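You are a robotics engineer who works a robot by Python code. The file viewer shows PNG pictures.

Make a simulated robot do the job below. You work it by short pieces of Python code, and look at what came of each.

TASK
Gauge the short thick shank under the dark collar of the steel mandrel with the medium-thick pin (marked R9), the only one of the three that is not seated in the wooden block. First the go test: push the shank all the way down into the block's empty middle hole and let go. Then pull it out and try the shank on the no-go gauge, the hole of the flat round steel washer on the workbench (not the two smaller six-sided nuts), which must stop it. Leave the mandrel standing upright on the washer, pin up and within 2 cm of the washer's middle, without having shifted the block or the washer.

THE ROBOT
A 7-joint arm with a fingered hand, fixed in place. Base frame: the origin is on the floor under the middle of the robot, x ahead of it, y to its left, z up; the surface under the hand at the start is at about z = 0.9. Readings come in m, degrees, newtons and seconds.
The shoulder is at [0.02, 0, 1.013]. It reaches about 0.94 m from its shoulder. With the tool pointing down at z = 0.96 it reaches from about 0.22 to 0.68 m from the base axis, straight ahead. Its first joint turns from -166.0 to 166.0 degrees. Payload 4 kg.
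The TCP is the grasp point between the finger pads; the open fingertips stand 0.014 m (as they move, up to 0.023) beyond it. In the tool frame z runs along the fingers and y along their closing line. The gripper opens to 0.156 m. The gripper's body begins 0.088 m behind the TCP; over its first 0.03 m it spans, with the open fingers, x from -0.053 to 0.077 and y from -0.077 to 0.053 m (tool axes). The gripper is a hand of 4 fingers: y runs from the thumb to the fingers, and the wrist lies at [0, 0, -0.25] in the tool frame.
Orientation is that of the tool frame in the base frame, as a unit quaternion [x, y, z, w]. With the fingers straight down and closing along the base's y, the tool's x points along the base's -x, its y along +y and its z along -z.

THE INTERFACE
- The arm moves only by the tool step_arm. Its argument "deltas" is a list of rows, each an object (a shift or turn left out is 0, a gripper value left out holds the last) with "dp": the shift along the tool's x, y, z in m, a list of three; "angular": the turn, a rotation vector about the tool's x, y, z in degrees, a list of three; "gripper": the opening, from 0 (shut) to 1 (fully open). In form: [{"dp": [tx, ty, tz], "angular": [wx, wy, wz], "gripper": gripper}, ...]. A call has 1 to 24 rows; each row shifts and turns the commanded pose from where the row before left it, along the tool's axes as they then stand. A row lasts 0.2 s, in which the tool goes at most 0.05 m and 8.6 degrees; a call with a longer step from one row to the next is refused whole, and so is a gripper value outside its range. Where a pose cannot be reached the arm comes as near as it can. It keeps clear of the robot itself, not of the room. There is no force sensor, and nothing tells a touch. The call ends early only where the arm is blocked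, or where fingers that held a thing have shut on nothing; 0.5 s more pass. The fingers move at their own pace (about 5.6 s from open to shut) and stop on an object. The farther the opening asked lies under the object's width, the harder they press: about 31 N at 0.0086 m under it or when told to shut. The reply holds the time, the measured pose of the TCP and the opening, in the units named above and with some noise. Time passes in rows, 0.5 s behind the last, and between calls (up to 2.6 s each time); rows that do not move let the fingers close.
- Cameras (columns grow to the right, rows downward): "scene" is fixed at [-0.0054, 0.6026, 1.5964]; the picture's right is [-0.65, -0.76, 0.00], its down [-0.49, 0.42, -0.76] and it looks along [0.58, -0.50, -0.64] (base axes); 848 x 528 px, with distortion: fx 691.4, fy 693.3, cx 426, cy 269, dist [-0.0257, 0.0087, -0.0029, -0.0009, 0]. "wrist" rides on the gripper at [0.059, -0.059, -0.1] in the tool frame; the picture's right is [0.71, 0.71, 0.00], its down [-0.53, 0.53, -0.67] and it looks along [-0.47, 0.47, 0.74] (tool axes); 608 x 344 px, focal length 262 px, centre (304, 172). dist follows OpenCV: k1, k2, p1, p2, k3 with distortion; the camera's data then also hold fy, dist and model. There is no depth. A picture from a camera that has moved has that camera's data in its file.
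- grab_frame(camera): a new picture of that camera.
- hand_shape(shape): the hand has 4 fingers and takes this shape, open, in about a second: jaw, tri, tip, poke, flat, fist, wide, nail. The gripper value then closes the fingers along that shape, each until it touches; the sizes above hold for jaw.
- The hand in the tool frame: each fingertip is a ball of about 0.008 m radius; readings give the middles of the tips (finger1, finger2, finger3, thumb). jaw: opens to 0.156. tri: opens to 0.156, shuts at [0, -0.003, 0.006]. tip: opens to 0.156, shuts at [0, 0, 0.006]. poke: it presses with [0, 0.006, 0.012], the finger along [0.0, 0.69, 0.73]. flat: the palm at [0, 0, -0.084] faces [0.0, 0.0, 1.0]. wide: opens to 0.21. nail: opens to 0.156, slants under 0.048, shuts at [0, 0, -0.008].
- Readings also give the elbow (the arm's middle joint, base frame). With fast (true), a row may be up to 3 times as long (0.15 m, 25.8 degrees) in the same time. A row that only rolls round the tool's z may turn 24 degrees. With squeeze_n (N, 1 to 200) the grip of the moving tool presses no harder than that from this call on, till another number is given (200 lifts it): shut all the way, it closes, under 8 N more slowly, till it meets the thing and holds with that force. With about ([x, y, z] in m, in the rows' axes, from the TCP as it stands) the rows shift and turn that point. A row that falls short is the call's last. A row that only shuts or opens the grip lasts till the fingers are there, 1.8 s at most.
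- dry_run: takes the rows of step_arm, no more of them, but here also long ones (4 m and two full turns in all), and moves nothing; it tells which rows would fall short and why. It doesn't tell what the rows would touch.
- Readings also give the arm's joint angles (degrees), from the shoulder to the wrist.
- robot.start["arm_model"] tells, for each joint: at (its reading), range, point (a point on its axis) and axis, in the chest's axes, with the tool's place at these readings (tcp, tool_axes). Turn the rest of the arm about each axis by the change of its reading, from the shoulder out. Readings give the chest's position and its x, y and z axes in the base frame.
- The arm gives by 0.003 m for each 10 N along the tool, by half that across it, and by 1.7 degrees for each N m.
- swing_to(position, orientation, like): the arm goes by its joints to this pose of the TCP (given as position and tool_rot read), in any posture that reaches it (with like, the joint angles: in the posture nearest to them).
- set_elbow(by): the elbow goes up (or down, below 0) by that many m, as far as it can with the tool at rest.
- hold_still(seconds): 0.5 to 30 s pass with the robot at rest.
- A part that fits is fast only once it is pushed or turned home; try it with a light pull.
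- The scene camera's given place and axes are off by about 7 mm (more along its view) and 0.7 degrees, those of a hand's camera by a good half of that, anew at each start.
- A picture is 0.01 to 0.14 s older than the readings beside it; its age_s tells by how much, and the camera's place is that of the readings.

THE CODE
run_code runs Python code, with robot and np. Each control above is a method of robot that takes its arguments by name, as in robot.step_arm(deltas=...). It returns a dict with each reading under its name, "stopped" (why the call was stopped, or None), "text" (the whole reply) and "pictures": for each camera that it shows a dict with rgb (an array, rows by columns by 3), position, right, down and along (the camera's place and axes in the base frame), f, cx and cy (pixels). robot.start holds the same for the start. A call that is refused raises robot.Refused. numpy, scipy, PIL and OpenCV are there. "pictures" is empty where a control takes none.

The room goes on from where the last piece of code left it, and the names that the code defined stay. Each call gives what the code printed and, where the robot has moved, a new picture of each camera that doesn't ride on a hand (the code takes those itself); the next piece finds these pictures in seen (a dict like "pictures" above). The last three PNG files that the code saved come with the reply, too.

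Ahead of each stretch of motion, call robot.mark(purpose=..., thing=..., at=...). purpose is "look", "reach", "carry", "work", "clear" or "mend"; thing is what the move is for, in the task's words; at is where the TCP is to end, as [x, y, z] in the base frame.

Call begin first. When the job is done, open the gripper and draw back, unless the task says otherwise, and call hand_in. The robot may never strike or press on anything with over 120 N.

Request:
begin()

```text
The code runs in /workdir/runs/start0.
time: 0.0
position: [0.5076, 0.113, 1.1064]
tool_rot: [0.0, 1.0, 0.0, 0.0]
width: 0.1559
shape: jaw
fingertips: [[0.0859, 0.0006, 0.0063], [0.0, 0.0854, 0.0061], [-0.0858, 0.0003, 0.0064], [0.0002, -0.0854, 0.0062]]
joint angles: [34.3, 44.4, 89.5, 70.2, 134.0, -103.6, 131.3]
elbow: [0.2299, -0.0976, 1.2421]
chest position: [-0.0004, -0.0004, 1.0138]
chest axes: [[1.0, 0.0004, 0.0], [-0.0004, 1.0, 0.0], [0.0, 0.0, 1.0]]
at 0 s; pictures: scene
```

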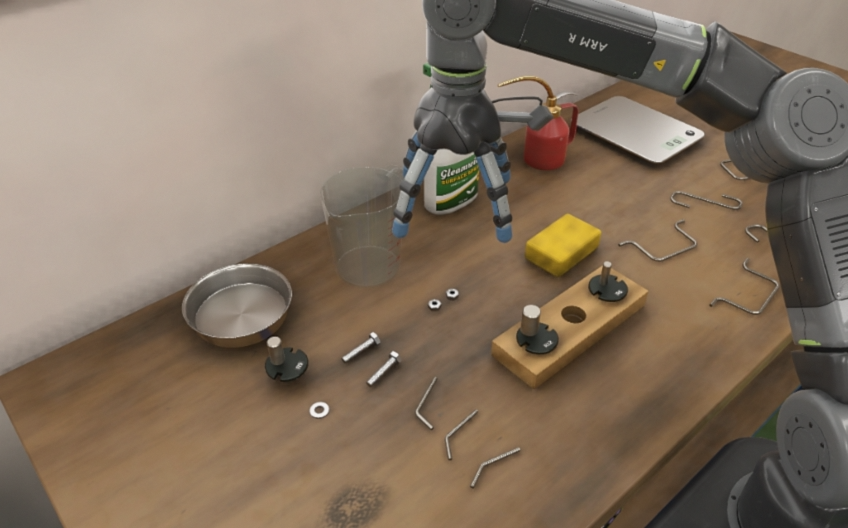

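```python
from PIL import Image
import cv2, json
print(robot.start.keys())
for k,v in robot.start.items():
    if k not in('pictures','text'): print(k,v)
s=robot.grab_frame(camera='scene'); w=robot.grab_frame(camera='wrist')
S=s['pictures']['scene']; W=w['pictures']['wrist']
print({k:v for k,v in S.items() if k!='rgb'}); print({k:v for k,v in W.items() if k!='rgb'})
def crop(P,box,sc,name):
    im=Image.fromarray(P['rgb']).crop(box); im=im.resize((int(im.width*sc),int(im.height*sc)),Image.BICUBIC); im.save(name)
crop(S,(240,320,360,430),8,'a.png'); crop(S,(480,240,660,400),6,'b.png'); crop(W,(0,0,608,344),2,'c.png')
```

```text
dict_keys(['stopped', 'text', 'time', 'position', 'tool_rot', 'width', 'shape', 'fingertips', 'joint angles', 'elbow', 'chest position', 'chest axes', 'pictures', 'arm_model'])
stopped None
time 0.0
position [0.5076, 0.113, 1.1064]
tool_rot [0.0, 1.0, 0.0, 0.0]
width 0.1559
shape jaw
fingertips [[0.0859, 0.0006, 0.0063], [0.0, 0.0854, 0.0061], [-0.0858, 0.0003, 0.0064], [0.0002, -0.0854, 0.0062]]
joint angles [34.3, 44.4, 89.5, 70.2, 134.0, -103.6, 131.3]
elbow [0.2299, -0.0976, 1.2421]
chest position [-0.0004, -0.0004, 1.0138]
chest axes [[1.0, 0.0004, 0.0], [-0.0004, 1.0, 0.0], [0.0, 0.0, 1.0]]
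arm_model {'at': [34.3, 44.38, 89.5, 70.25, 133.98, -103.57, 131.31], 'range': [[-164.0, 164.0], [-84.0, 118.0], [-147.0, 147.0], [2.0, 147.0], [-164.0, 164.0], [-115.0, 55.0], [-172.0, 172.0]], 'point': [[0.02, 0.0, -0.1647], [0.02, 0.0, 0.0], [0.0765, -0.0385, 0.0698], [0.2294, -0.0977, 0.2325], [0.3276, -0.0472, 0.2852], [0.5086, 0.1116, 0.3436], [0.5087, 0.1116, 0.2736]], 'axis': [[0.0, 0.0, -1.0], [0.5635, 0.8261, 0.0], [0.5778, -0.3942, 0.7147], [-0.5854, 0.41, 0.6994], [0.7305, 0.6409, 0.2358], [0.6595, -0.7517, -0.0001], [0.0008, 0.0008, -1.0]], 'slides': [False, False, False, False, False, False, False], 'tcp': [0.5088, 0.1118, 0.0932], 'tool_axes': [[-1.0, 0.0008, -0.0008], [0.0008, 1.0, 0.0008], [0.0008, 0.0008, -1.0]]}
{'position': array([-0.0054,  0.6026,  1.5964]), 'right': array([-0.6524, -0.7579,  0.    ]), 'down': array([-0.4887,  0.4207, -0.7643]), 'along': array([ 0.5793, -0.4986, -0.6448]), 'f': 691.4, 'cx': 426.0, 'cy': 269.0, 'fy': 693.3, 'dist': array([-0.0257,  0.0087, -0.0029, -0.0009,  0.    ]), 'model': 'radial', 'age_s': 0.084}
{'position': array([0.4498, 0.0529, 1.2063]), 'right': array([-7.073e-01,  7.069e-01,  2.000e-04]), 'down': array([0.5257, 0.5258, 0.6688]), 'along': array([ 0.4726,  0.4732, -0.7435]), 'f': 262.0, 'cx': 304.0, 'cy': 172.0, 'age_s': 0.083}
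at 0 s; pictures: a.png, b.png, c.png
```

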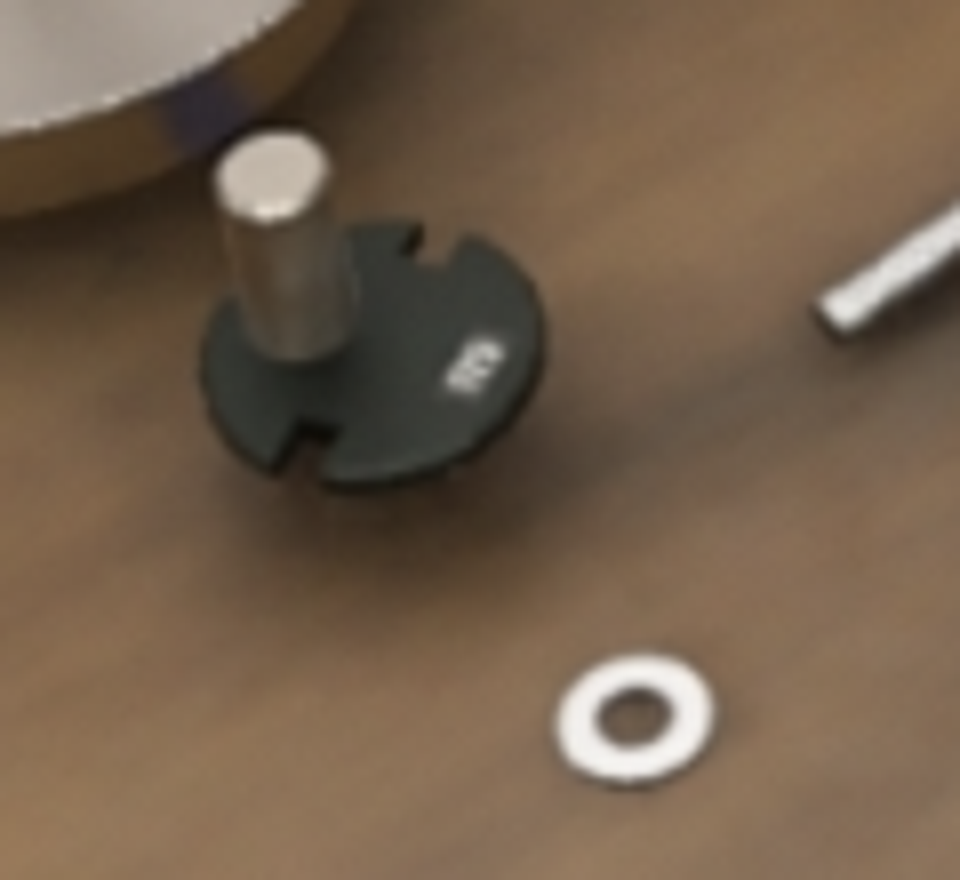

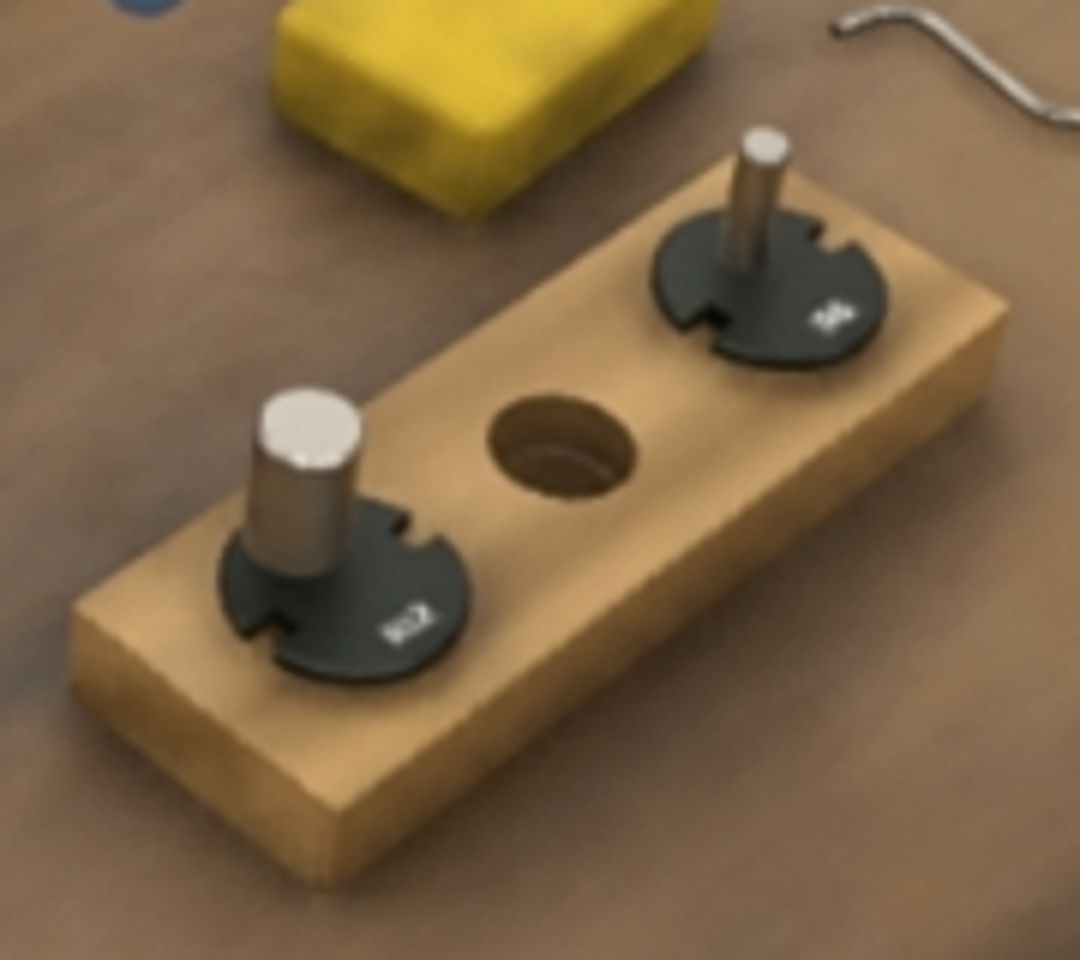

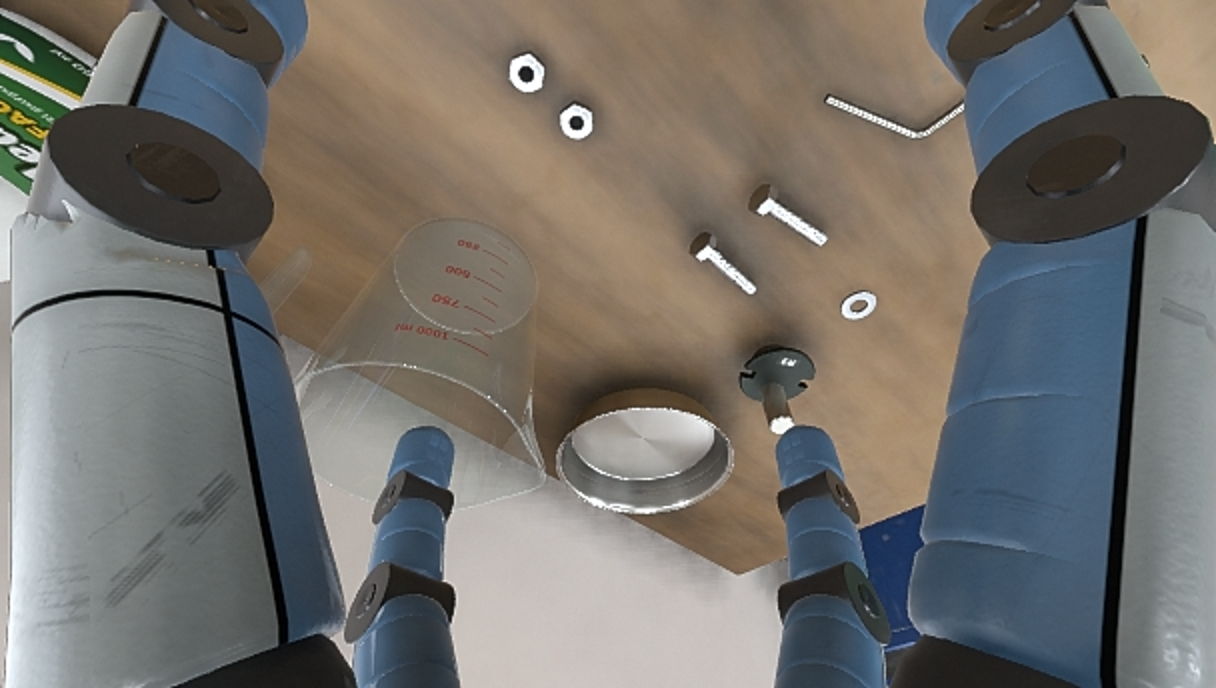

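```python
from scipy.spatial.transform import Rotation as Rot
def grab(cam,n=6):
    ps=[robot.grab_frame(camera=cam) for _ in range(n)]
    P=dict(ps[-1]['pictures'][cam])
    P['avg']=np.mean([p['pictures'][cam]['rgb'].astype(float) for p in ps],0)
    P['rgb']=P['avg'].round().astype(np.uint8)
    for k in('position','right','down','along'): P[k]=np.mean([p['pictures'][cam][k] for p in ps],0)
    P['reading']={k:v for k,v in ps[-1].items() if k not in('pictures','text')}
    return P
def Kof(P): return np.array([[P['f'],0,P['cx']],[0,P.get('fy',P['f']),P['cy']],[0,0,1.]]), np.array(P.get('dist',np.zeros(5)),float)
def Rof(P):
    R=np.array([P['right'],P['down'],P['along']]); u,s,vt=np.linalg.svd(R); return u@vt
def ray(P,uv):
    K,D=Kof(P); n=cv2.undistortPoints(np.array([[uv]],float),K,D)[0,0]
    d=Rof(P).T@np.array([n[0],n[1],1]); return np.array(P['position']),d/np.linalg.norm(d)
def onz(P,uv,z):
    o,d=ray(P,uv); return o+d*(z-o[2])/d[2]
def proj(P,X):
    X=np.atleast_2d(X).astype(float); K,D=Kof(P); Xc=(X-P['position'])@Rof(P).T
    return cv2.projectPoints(Xc,np.zeros(3),np.zeros(3),K,D)[0][:,0]
def tri(obs):
    A=np.zeros((3,3));b=np.zeros(3)
    for P,uv in obs:
        o,d=ray(P,uv);M=np.eye(3)-np.outer(d,d);A+=M;b+=M@o
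    X=np.linalg.solve(A,b); return X,[np.round(proj(P,X)[0]-uv,2) for P,uv in obs]
S0=grab('scene',10); W0=grab('wrist',10)
print(W0['reading'])
crop(S0,(240,320,360,430),8,'a.png'); crop(W0,(350,130,450,230),10,'b.png'); crop(S0,(330,270,480,400),7,'c.png')
for n,a,b in [('washer',(319,409.3),(429,152)),('nut1',(434.5,303.5),(288,60.5)),('nut2',(452,293),(263,36.5)),('pin top',(273.5,341.3),(390,212))]:
    print(n,tri([(S0,a),(W0,b)]),onz(S0,a,.9),onz(W0,b,.9))
```

```text
{'stopped': None, 'taken': ''}
washer (array([0.48979983, 0.34691284, 0.90712692]), [array([3.17, 2.3 ]), array([-1.4 ,  3.15])]) [0.50053197 0.34525328 0.9       ] [0.48643801 0.34989188 0.9       ]
nut1 (array([0.53723117, 0.11411621, 0.91287239]), [array([2.73, 1.41]), array([-0.93,  4.24])]) [0.5523537  0.10596596 0.9       ] [0.5368256  0.11434258 0.9       ]
nut2 (array([0.53755737, 0.07956794, 0.91302293]), [array([2.71, 1.2 ]), array([-0.68,  4.59])]) [0.55252219 0.07087955 0.9       ] [0.53736788 0.07837929 0.9       ]
pin top (array([0.57490699, 0.35255581, 0.96485263]), [array([2.14, 2.46]), array([-1.1 ,  2.59])]) [0.64051278 0.32666623 0.9       ] [0.60297121 0.42805259 0.9       ]
at 0 s; pictures: a.png, b.png, c.png
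```

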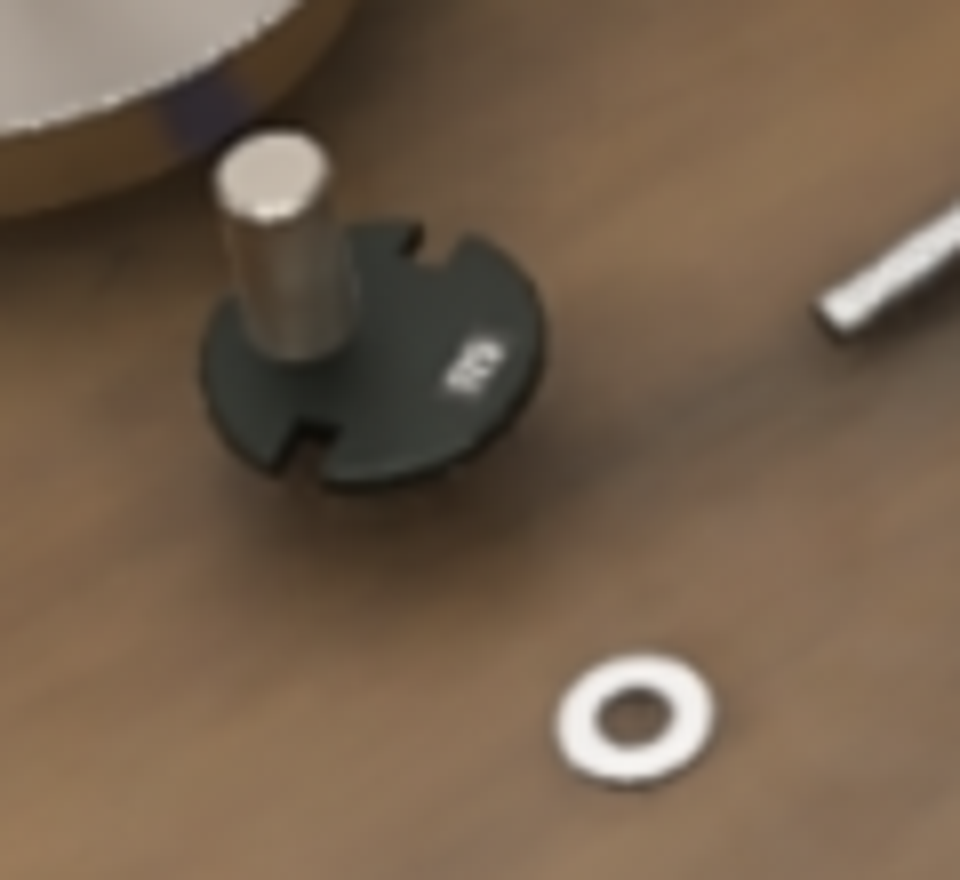

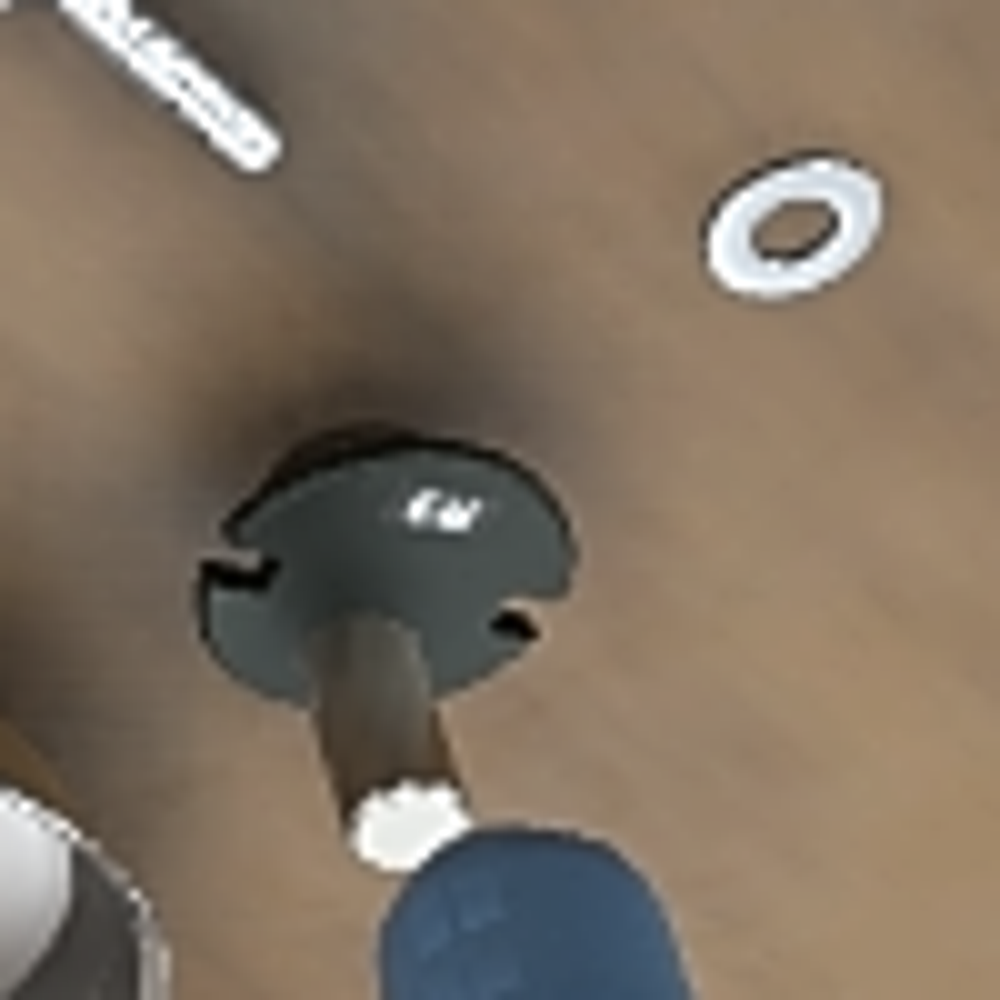

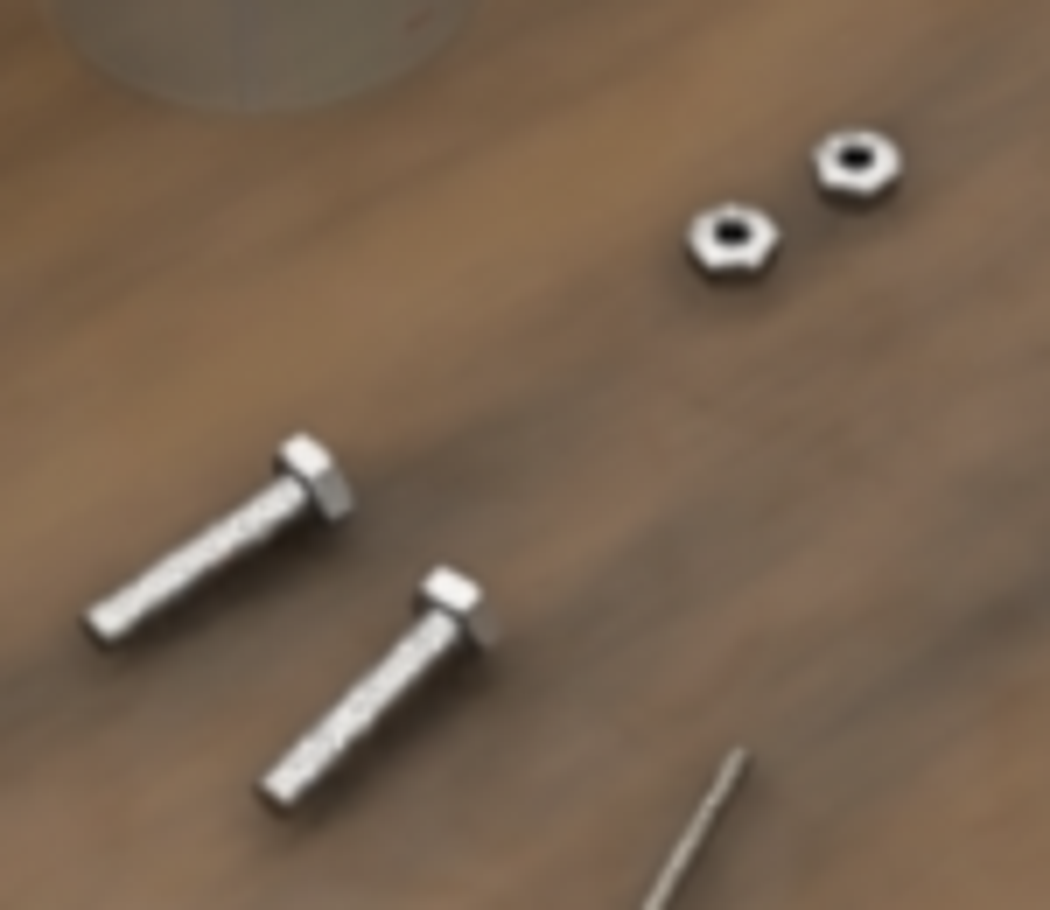

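```python
np.set_printoptions(precision=4,suppress=True,linewidth=150)
def c2p(box,sc,xy): return (box[0]+xy[0]/sc-0.5, box[1]+xy[1]/sc-0.5)
bs=(240,320);bw=(350,130)
for n,a,b in [('washer',(635,717),(795,229)),('pintop',(272,175),(410,828)),('label',(476,365),(443,510)),('collar',(372,350),(390,577))]:
    print(n,tri([(S0,c2p(bs,8,a)),(W0,c2p(bw,10,b))]))
bb=(480,240)
for n,a,z in [('hole',(562,446),.935),('holeL',(487,438),.935),('holeR',(638,455),.935),('c1',(75,605),.935),('c2',(338,810),.935),('c3',(1010,303),.935),('c2b',(325,893),.905),('p12',(310,428),.98),('p6',(765,146),.98)]:
    print(n,onz(S0,c2p(bb,6,a),z))
for n,a,z in [('bowl',(238,298),.945),('bowl near',(262,330),.945),('jug',(366,262),.905),('jug top',(362,190),1.04)]:
    print(n,onz(S0,a,z))
cur=robot.start
R0=Rot.from_quat(cur['tool_rot'])
for tgt in ([.575,.352,.955],[.575,.352,.975],[.575,.352,.99],[.575,.352,1.01],[.55,.335,1.02],[.53,.31,1.03]):
    d=R0.inv().apply(np.array(tgt)-cur['position'])
    print(tgt,robot.dry_run(deltas=[{'dp':d.tolist()}])['text'])
```

```text
washer (array([0.49  , 0.3471, 0.9075]), [array([3.07, 2.24]), array([-1.37,  3.06])])
pintop (array([0.5744, 0.3529, 0.9654]), [array([2.1 , 2.41]), array([-1.08,  2.54])])
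label (array([0.5484, 0.336 , 0.931 ]), [array([2.51, 2.36]), array([-1.18,  2.77])])
collar (array([0.5634, 0.3459, 0.9283]), [array([2.82, 2.79]), array([-1.3 ,  3.09])])
hole [ 0.3835 -0.0002  0.935 ]
holeL [0.3966 0.0108 0.935 ]
holeR [ 0.3701 -0.0112  0.935 ]
c1 [0.421  0.1203 0.935 ]
c2 [0.3427 0.1205 0.935 ]
c3 [ 0.3451 -0.1196  0.935 ]
c2b [0.3443 0.1182 0.905 ]
p12 [0.3963 0.0776 0.98  ]
p6 [ 0.3915 -0.0729  0.98  ]
bowl [0.7031 0.3385 0.945 ]
bowl near [0.6266 0.3452 0.945 ]
jug [0.69   0.1283 0.905 ]
jug top [0.6881 0.1274 1.04  ]
[0.575, 0.352, 0.955] every row is in reach
fingertips at the last pose, as now bent (base frame): [[0.491, 0.351, 0.949], [0.577, 0.437, 0.949], [0.663, 0.351, 0.949], [0.576, 0.265, 0.949]]
[0.575, 0.352, 0.975] every row is in reach
fingertips at the last pose, as now bent (base frame): [[0.491, 0.351, 0.969], [0.577, 0.437, 0.969], [0.663, 0.351, 0.969], [0.576, 0.265, 0.969]]
[0.575, 0.352, 0.99] every row is in reach
fingertips at the last pose, as now bent (base frame): [[0.491, 0.351, 0.984], [0.577, 0.437, 0.984], [0.663, 0.351, 0.984], [0.576, 0.265, 0.984]]
[0.575, 0.352, 1.01] would fall short: row 1 (row 1: the arm is stretched; short by 0.012 m and 0.0 degrees; no clear posture reaches the last pose from here; it does with the tool turned by [11.0, -11.0, 0.0] degrees about the base axes)
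fingertips at the last pose, as now bent (base frame): [[0.491, 0.351, 1.004], [0.577, 0.437, 1.004], [0.663, 0.351, 1.004], [0.576, 0.265, 1.004]]
[0.55, 0.335, 1.02] every row is in reach
fingertips at the last pose, as now bent (base frame): [[0.465, 0.334, 1.014], [0.552, 0.42, 1.014], [0.637, 0.334, 1.014], [0.551, 0.248, 1.014]]
[0.53, 0.31, 1.03] every row is in reach
fingertips at the last pose, as now bent (base frame): [[0.445, 0.309, 1.024], [0.532, 0.395, 1.024], [0.617, 0.309, 1.024], [0.531, 0.223, 1.024]]
at 0 s; pictures: scene
```

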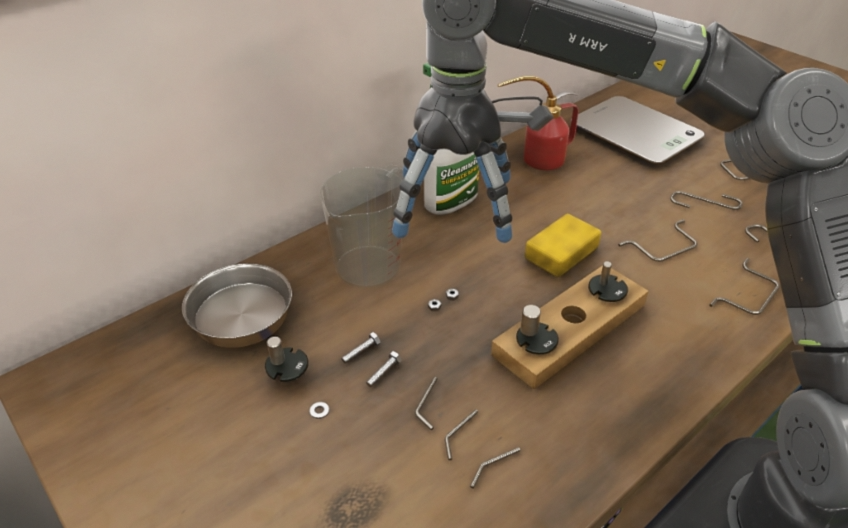

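```python
for i in range(5):
    w=robot.grab_frame(camera='wrist'); P=w['pictures']['wrist']; print(P['position'],P['right'],P['along'],w['text'])
print(robot.dry_run(deltas=[{'dp':[0,0,0]}]))
crop(S0,(370,100,560,260),5,'a.png')
```

```text
[0.4498 0.0529 1.2063] [-0.7073  0.7069  0.0002] [ 0.4726  0.4732 -0.7435] taken
[0.4498 0.0529 1.2063] [-0.7073  0.7069  0.0002] [ 0.4726  0.4732 -0.7435] taken
[0.4498 0.0529 1.2063] [-0.7073  0.7069  0.0002] [ 0.4726  0.4732 -0.7435] taken
[0.4498 0.0529 1.2063] [-0.7073  0.7069  0.0002] [ 0.4726  0.4732 -0.7435] taken
[0.4498 0.0529 1.2063] [-0.7073  0.7069  0.0002] [ 0.4726  0.4732 -0.7435] taken
{'stopped': None, 'text': 'every row is in reach\nfingertips at the last pose, as now bent (base frame): [[0.423, 0.112, 1.1], [0.509, 0.198, 1.101], [0.595, 0.112, 1.101], [0.509, 0.026, 1.1]]', 'every row is in reach': '', 'fingertips at the last pose, as now bent (base frame)': [[0.423, 0.112, 1.1], [0.509, 0.198, 1.101], [0.595, 0.112, 1.101], [0.509, 0.026, 1.1]], 'pictures': {}}
at 0 s; pictures: scene, a.png
```

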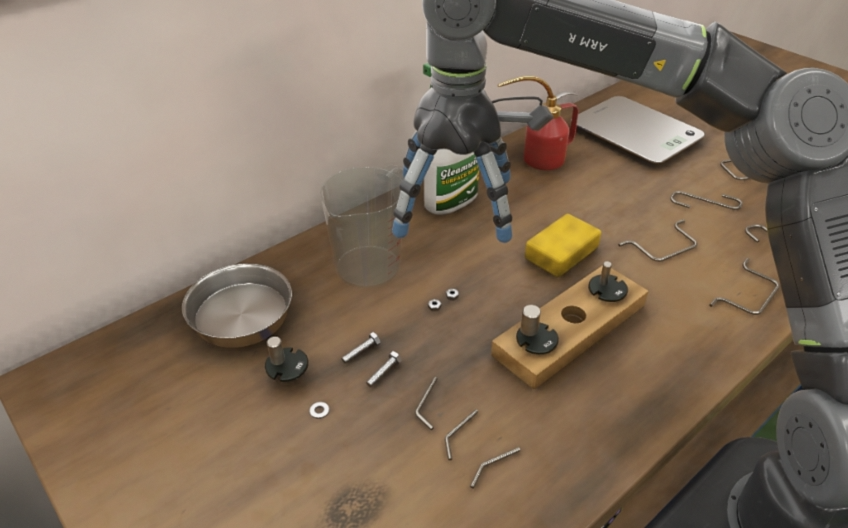

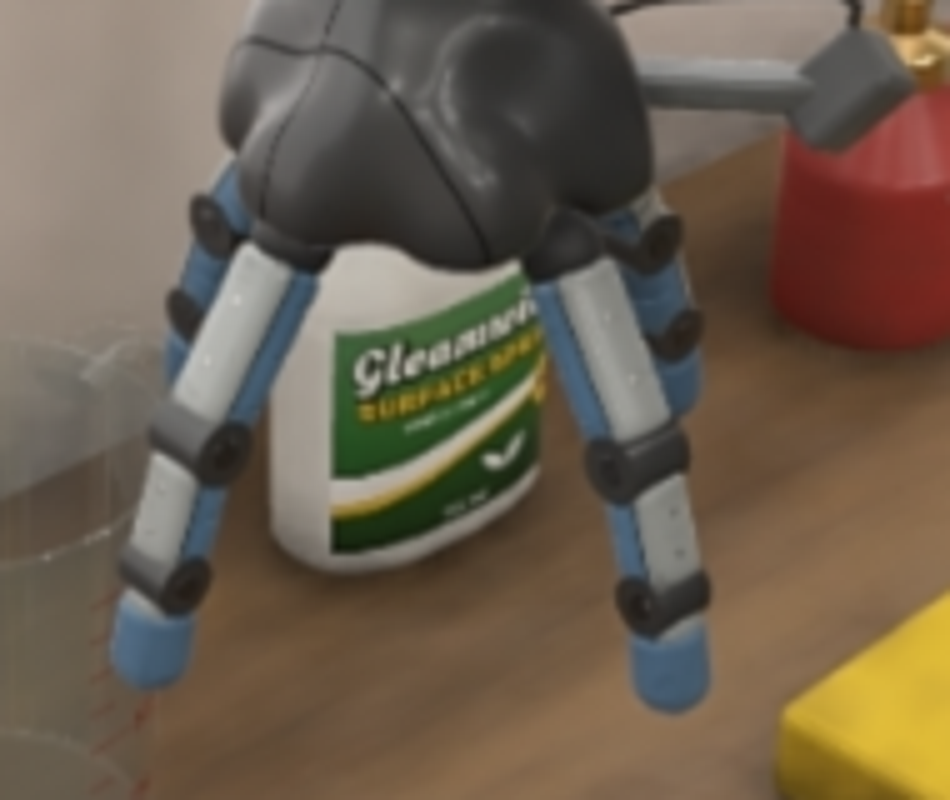

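```python
RCT=Rof(W0)@Rot.from_quat([0,1,0,0]).as_matrix()   # approx camera<-tool
a=np.array([-0.059,0.059,0.0]); 
rt=np.array([1,1,0])/2**.5; al=np.array([-0.4729,0.4729,0.7435]); al/=np.linalg.norm(al); RCT=np.array([rt,np.cross(al,rt),al])
CT=np.array([0.059,-0.059,-0.1])
def toolpose(W):
    R=Rof(W).T@RCT; return np.array(W['position'])-R@CT,R
print(toolpose(W0))
cmd={'p':np.array([0.5088,0.1119,1.1063]),'R':Rot.from_quat([0,1,0,0]),'g':1.0}
def rows_for(pts,Rs=None,gs=None):
    p=cmd['p'].copy();R=cmd['R'];rows=[]
    for i,q in enumerate(pts):
        r={'dp':R.inv().apply(np.array(q)-p).tolist()}
        if Rs is not None:
            r['angular']=(R.inv()*Rs[i]).as_rotvec(degrees=True).tolist();R=Rs[i]
        if gs is not None: r['gripper']=float(gs[i])
        rows.append(r);p=np.array(q,float)
    return rows,p,R
def bez(ctrl,n):
    from math import comb
    ctrl=np.array(ctrl,float);k=len(ctrl)-1;t=np.linspace(0,1,400)[:,None]
    C=sum(comb(k,i)*t**i*(1-t)**(k-i)*ctrl[i] for i in range(k+1))
    L=np.r_[0,np.cumsum(np.linalg.norm(np.diff(C,axis=0),axis=1))]
    u=np.arange(1,n+1)/n;s=(1-np.cos(np.pi*u))/2
    return np.array([np.interp(s*L[-1],L,C[:,j]) for j in range(3)]).T,s
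def go(ctrl,n,g=None,R=None,dry=False,**kw):
    pts,s=bez([cmd['p']]+list(ctrl),n)
    gs=None if g is None else cmd['g']+(g-cmd['g'])*np.arange(1,n+1)/n
    Rs=None if R is None else [cmd['R']*Rot.from_rotvec((cmd['R'].inv()*R).as_rotvec()*x) for x in s]
    rows,p,Rn=rows_for(pts,Rs,gs)
    if dry: return robot.dry_run(deltas=rows)['text']
    r=robot.step_arm(deltas=rows,**kw)
    cmd['p']=p;cmd['R']=Rn
    if g is not None: cmd['g']=g
    print(r['text']);return r
T=[[0.535,0.315,1.02]]
t=go(T,16,g=0.42,dry=True);print(t)
if t.startswith('every'):
    robot.mark(purpose='reach',thing='R9 mandrel',at=[0.574,0.352,0.95])
    r=go(T,16,g=0.42)
    W1=grab('wrist',8);S1=grab('scene',8);print(toolpose(W1))
    crop(W1,(0,0,608,344),2,'a.png')
```

```text
(array([0.5088, 0.1119, 1.1063]), array([[-1.    , -0.0003, -0.0002],
       [-0.0003,  1.    ,  0.0002],
       [ 0.0002,  0.0002, -1.    ]]))
every row is in reach
fingertips at the last pose, as now bent (base frame): [[0.449, 0.315, 1.014], [0.536, 0.401, 1.014], [0.621, 0.315, 1.014], [0.535, 0.229, 1.014]]
time: 3.8
position: [0.5346, 0.316, 1.0189]
tool_rot: [0.0, 1.0, 0.0, 0.0]
width: 0.0608
shape: jaw
fingertips: [[0.0371, 0.0, 0.0053], [0.0005, 0.0373, 0.005], [-0.0366, 0.0, 0.0053], [0.0002, -0.0376, 0.0052]]
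joint angles: [-3.4, 56.5, 74.3, 50.5, 125.3, -100.2, 142.5]
elbow: [0.2953, 0.0523, 1.184]
joints allow a turn about the tool's z of: [30.0, -320.0]
chest position: [-0.0004, -0.0004, 1.0138]
chest axes: [[1.0, 0.0, 0.0], [0.0, 1.0, 0.0], [0.0, 0.0, 1.0]]
(array([0.535 , 0.3152, 1.0198]), array([[-1.    , -0.0005,  0.0002],
       [-0.0005,  1.    , -0.0005],
       [-0.0002, -0.0005, -1.    ]]))
at 4 s; pictures: scene, a.png
```

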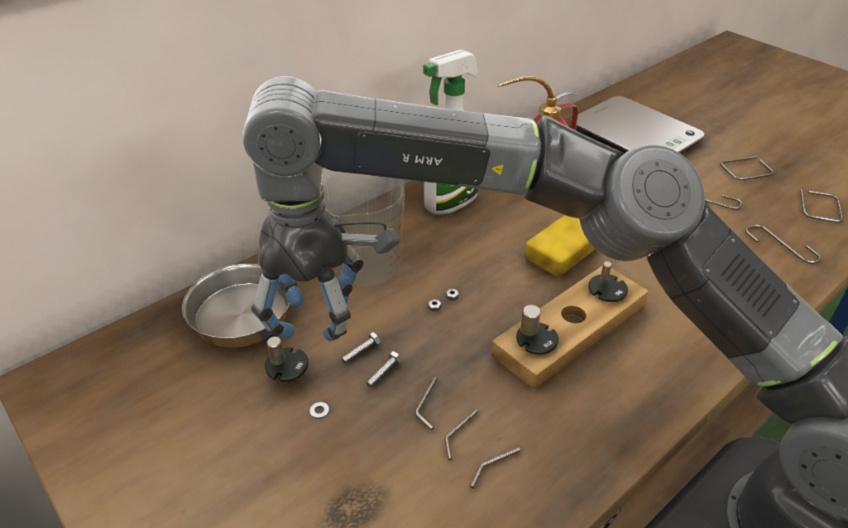

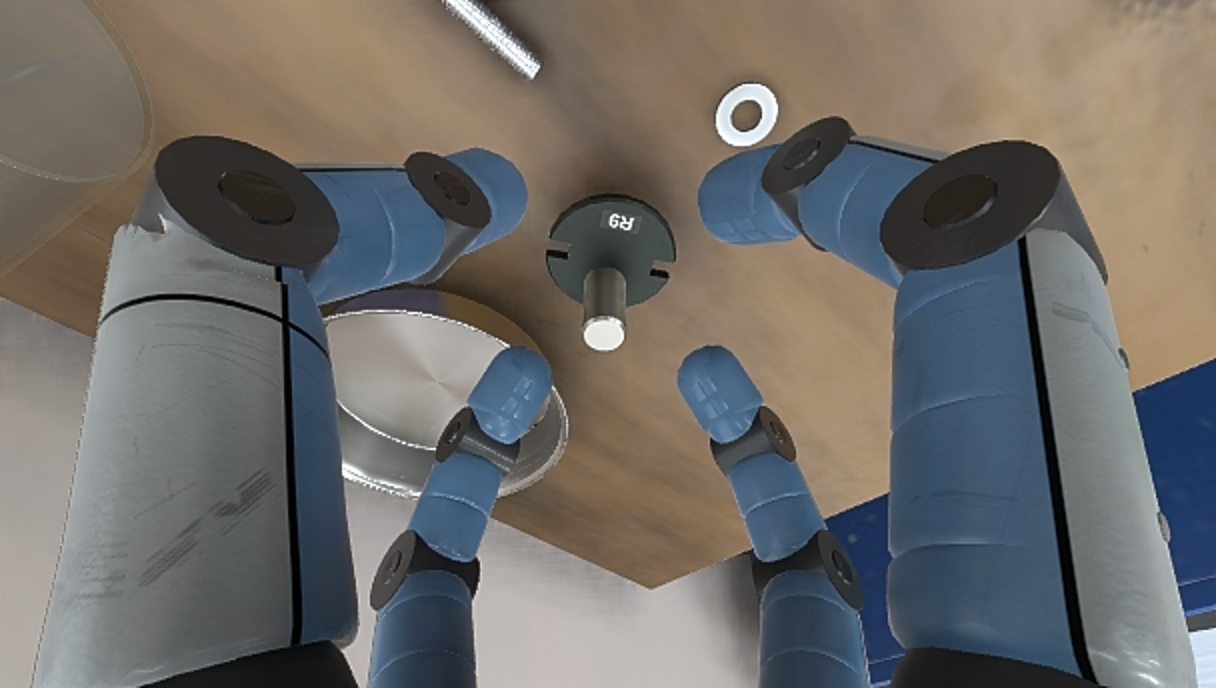

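```python
crop(W1,(260,85,350,185),10,'a.png');crop(W1,(345,30,405,85),12,'b.png');crop(S1,(240,260,380,400),7,'c.png')
print(tri([(W0,c2p(bw,10,(795,229))),(W1,(372.8,57))]))
print(tri([(W0,c2p(bw,10,(410,828))),(W1,(301.5,166.3))]))
print(tri([(W0,c2p(bw,10,(443,510))),(W1,(310,110))]))
```

```text
(array([0.4868, 0.3441, 0.9065]), [array([-0.54,  0.27]), array([ 0.91, -0.66])])
(array([0.5699, 0.3477, 0.9668]), [array([-0.15,  0.28]), array([ 0.27, -0.53])])
(array([0.5447, 0.3322, 0.9314]), [array([-0.32,  0.35]), array([ 0.54, -0.68])])
at 4 s; pictures: a.png, b.png, c.png
```

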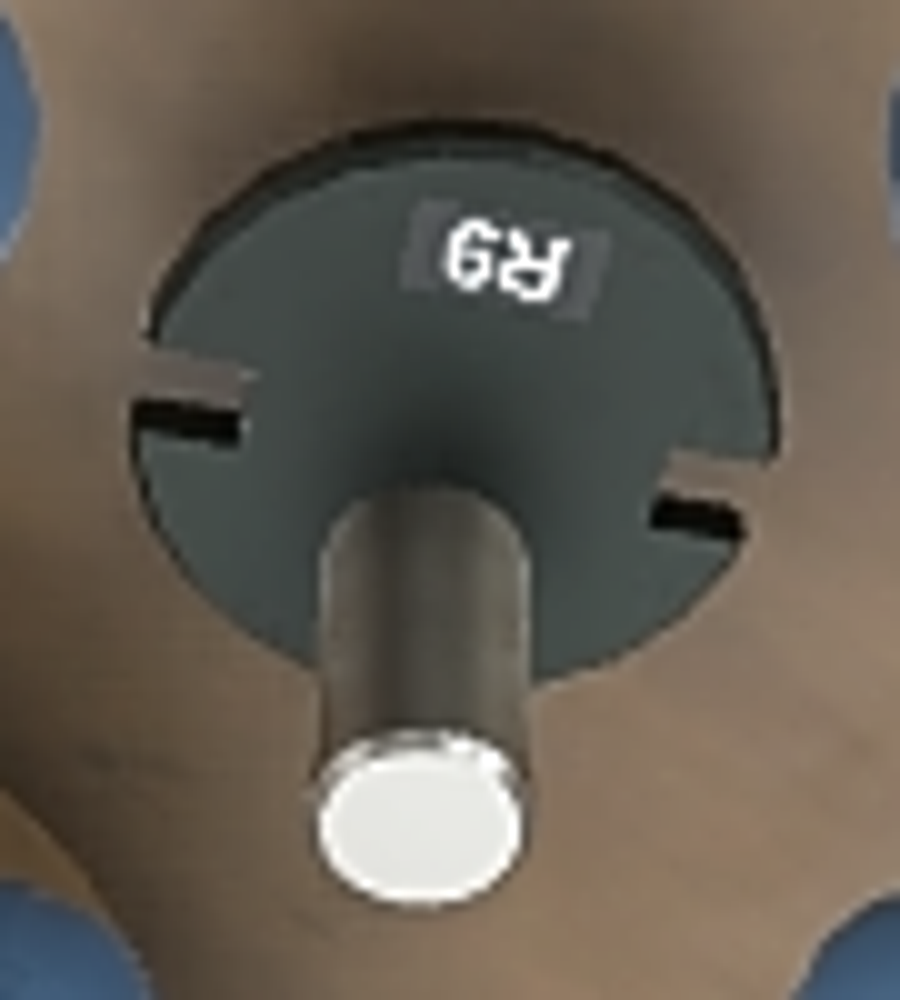

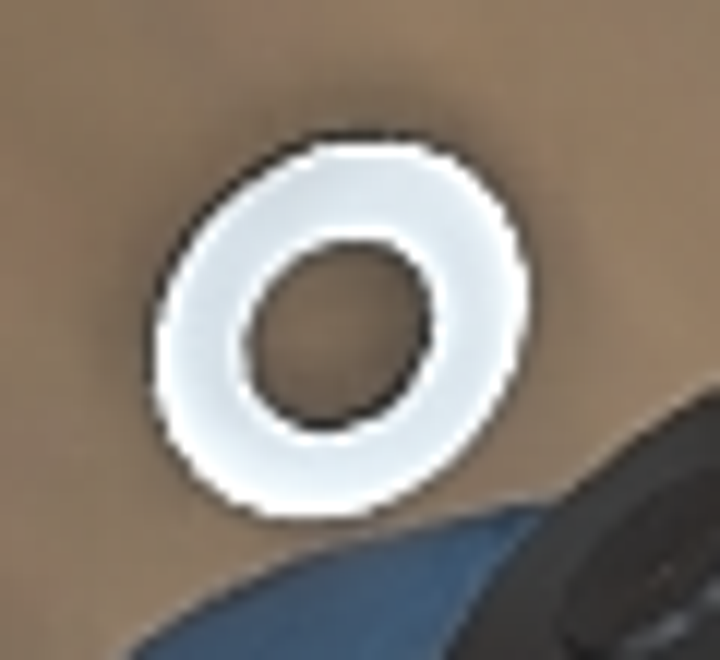

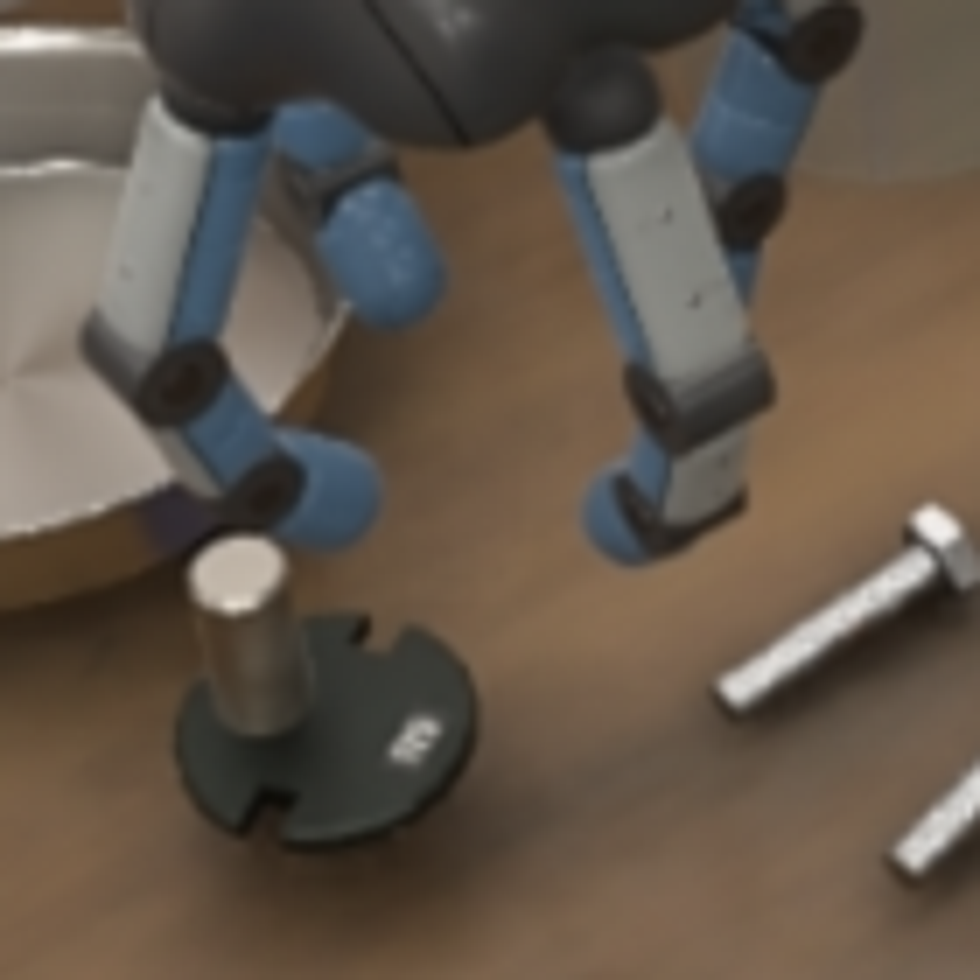

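```python
from PIL import ImageDraw
def over(P,box,sc,name,curves=(),pts=()):
    im=Image.fromarray(P['rgb']).crop(box); im=im.resize((int(im.width*sc),int(im.height*sc)),Image.BICUBIC); d=ImageDraw.Draw(im)
    f=lambda uv:[((u+.5-box[0])*sc,(v+.5-box[1])*sc) for u,v in uv]
    for i,c in enumerate(curves): d.line(f(c),fill=['red','lime','yellow','cyan','magenta','orange'][i%6],width=1)
    for u,v in f(pts): d.ellipse([u-1.5,v-1.5,u+1.5,v+1.5],fill='yellow')
    im.save(name)
def sph(P,c,r):
    v=np.array(c)-P['position'];L=np.linalg.norm(v);v/=L;a=np.cross(v,[0,0,1.]);a/=np.linalg.norm(a);b=np.cross(v,a);t=np.linspace(0,2*np.pi,60)[:,None]
    return proj(P,c-v*r*r/L+r*np.sqrt(1-r*r/L/L)*(a*np.cos(t)+b*np.sin(t)))
def tips(W,r,z):
    p,R=toolpose(W);return [p+R@np.array(x) for x in([r,0,z],[0,r,z],[-r,0,z],[0,-r,z])]
over(W1,(170,40,450,320),4,'a.png',[sph(W1,c,.008) for c in tips(W1,.0372,.0052)])
over(W0,(150,190,470,344),4,'b.png',[sph(W0,c,.008) for c in tips(W0,.0857,.0062)])
over(S1,(240,260,380,400),7,'c.png',[sph(S1,c,.008) for c in tips(W1,.0372,.0052)])
```

```text
at 4 s; pictures: a.png, b.png, c.png
```

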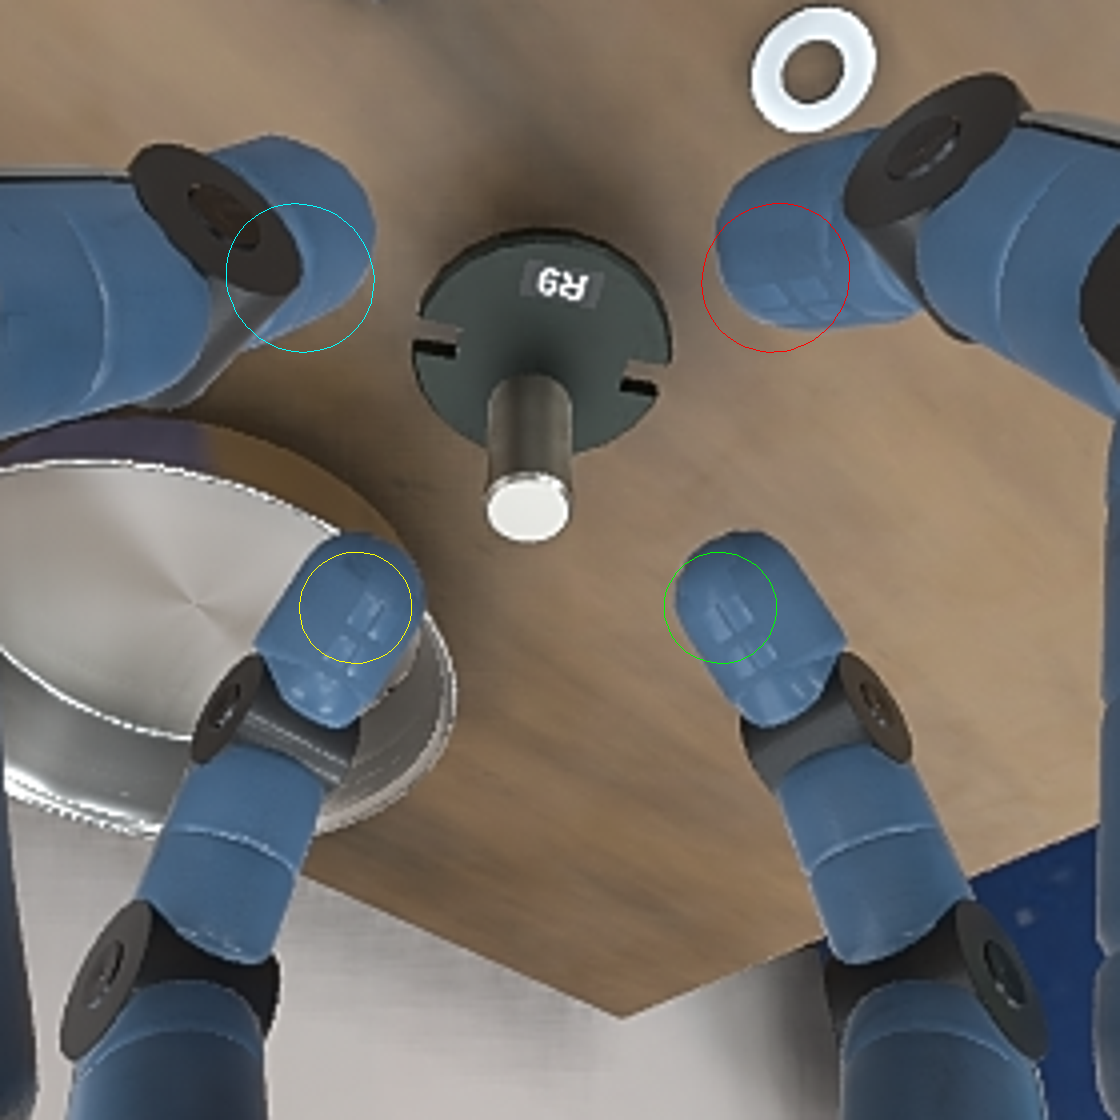

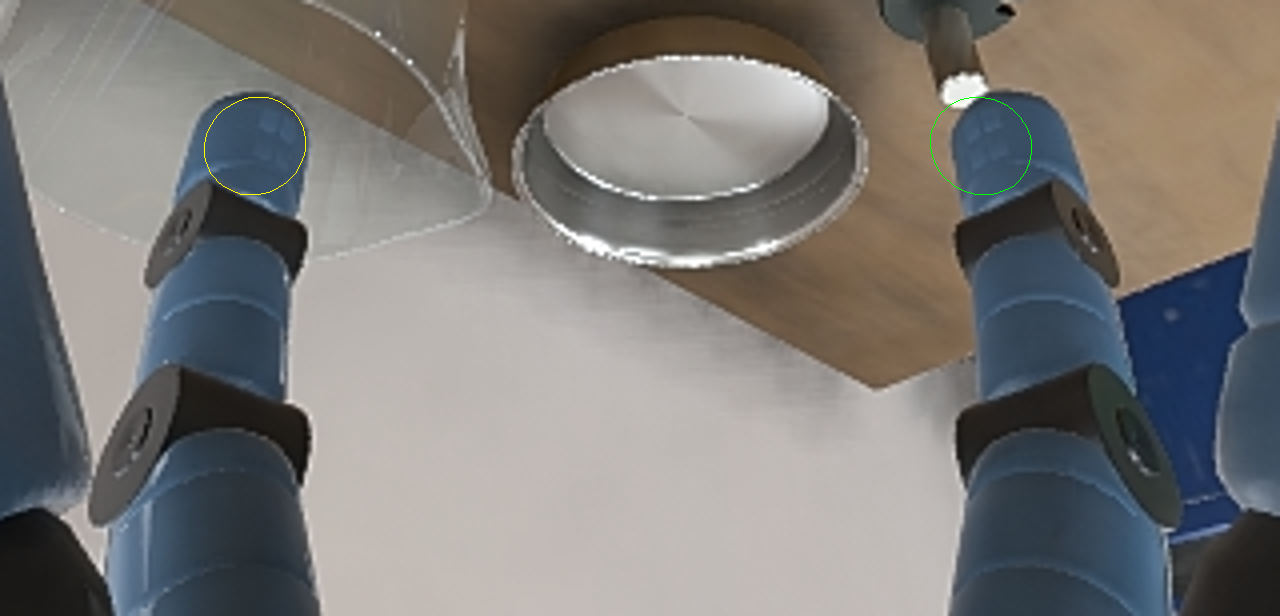

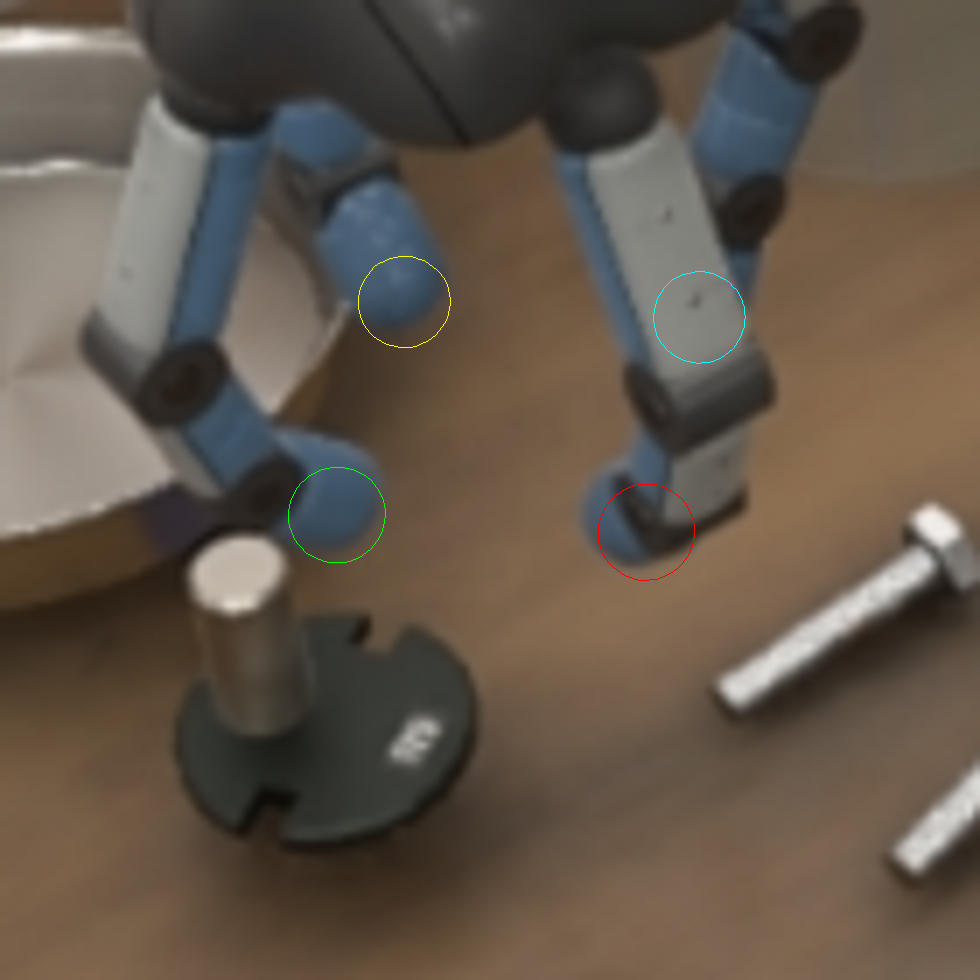

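```python
crop(W1,(370,50,540,145),7,'a.png');crop(W0,(455,0,608,130),7,'b.png');crop(W0,(245,15,425,155),6,'c.png')
```

```text
at 4 s; pictures: a.png, b.png, c.png
```

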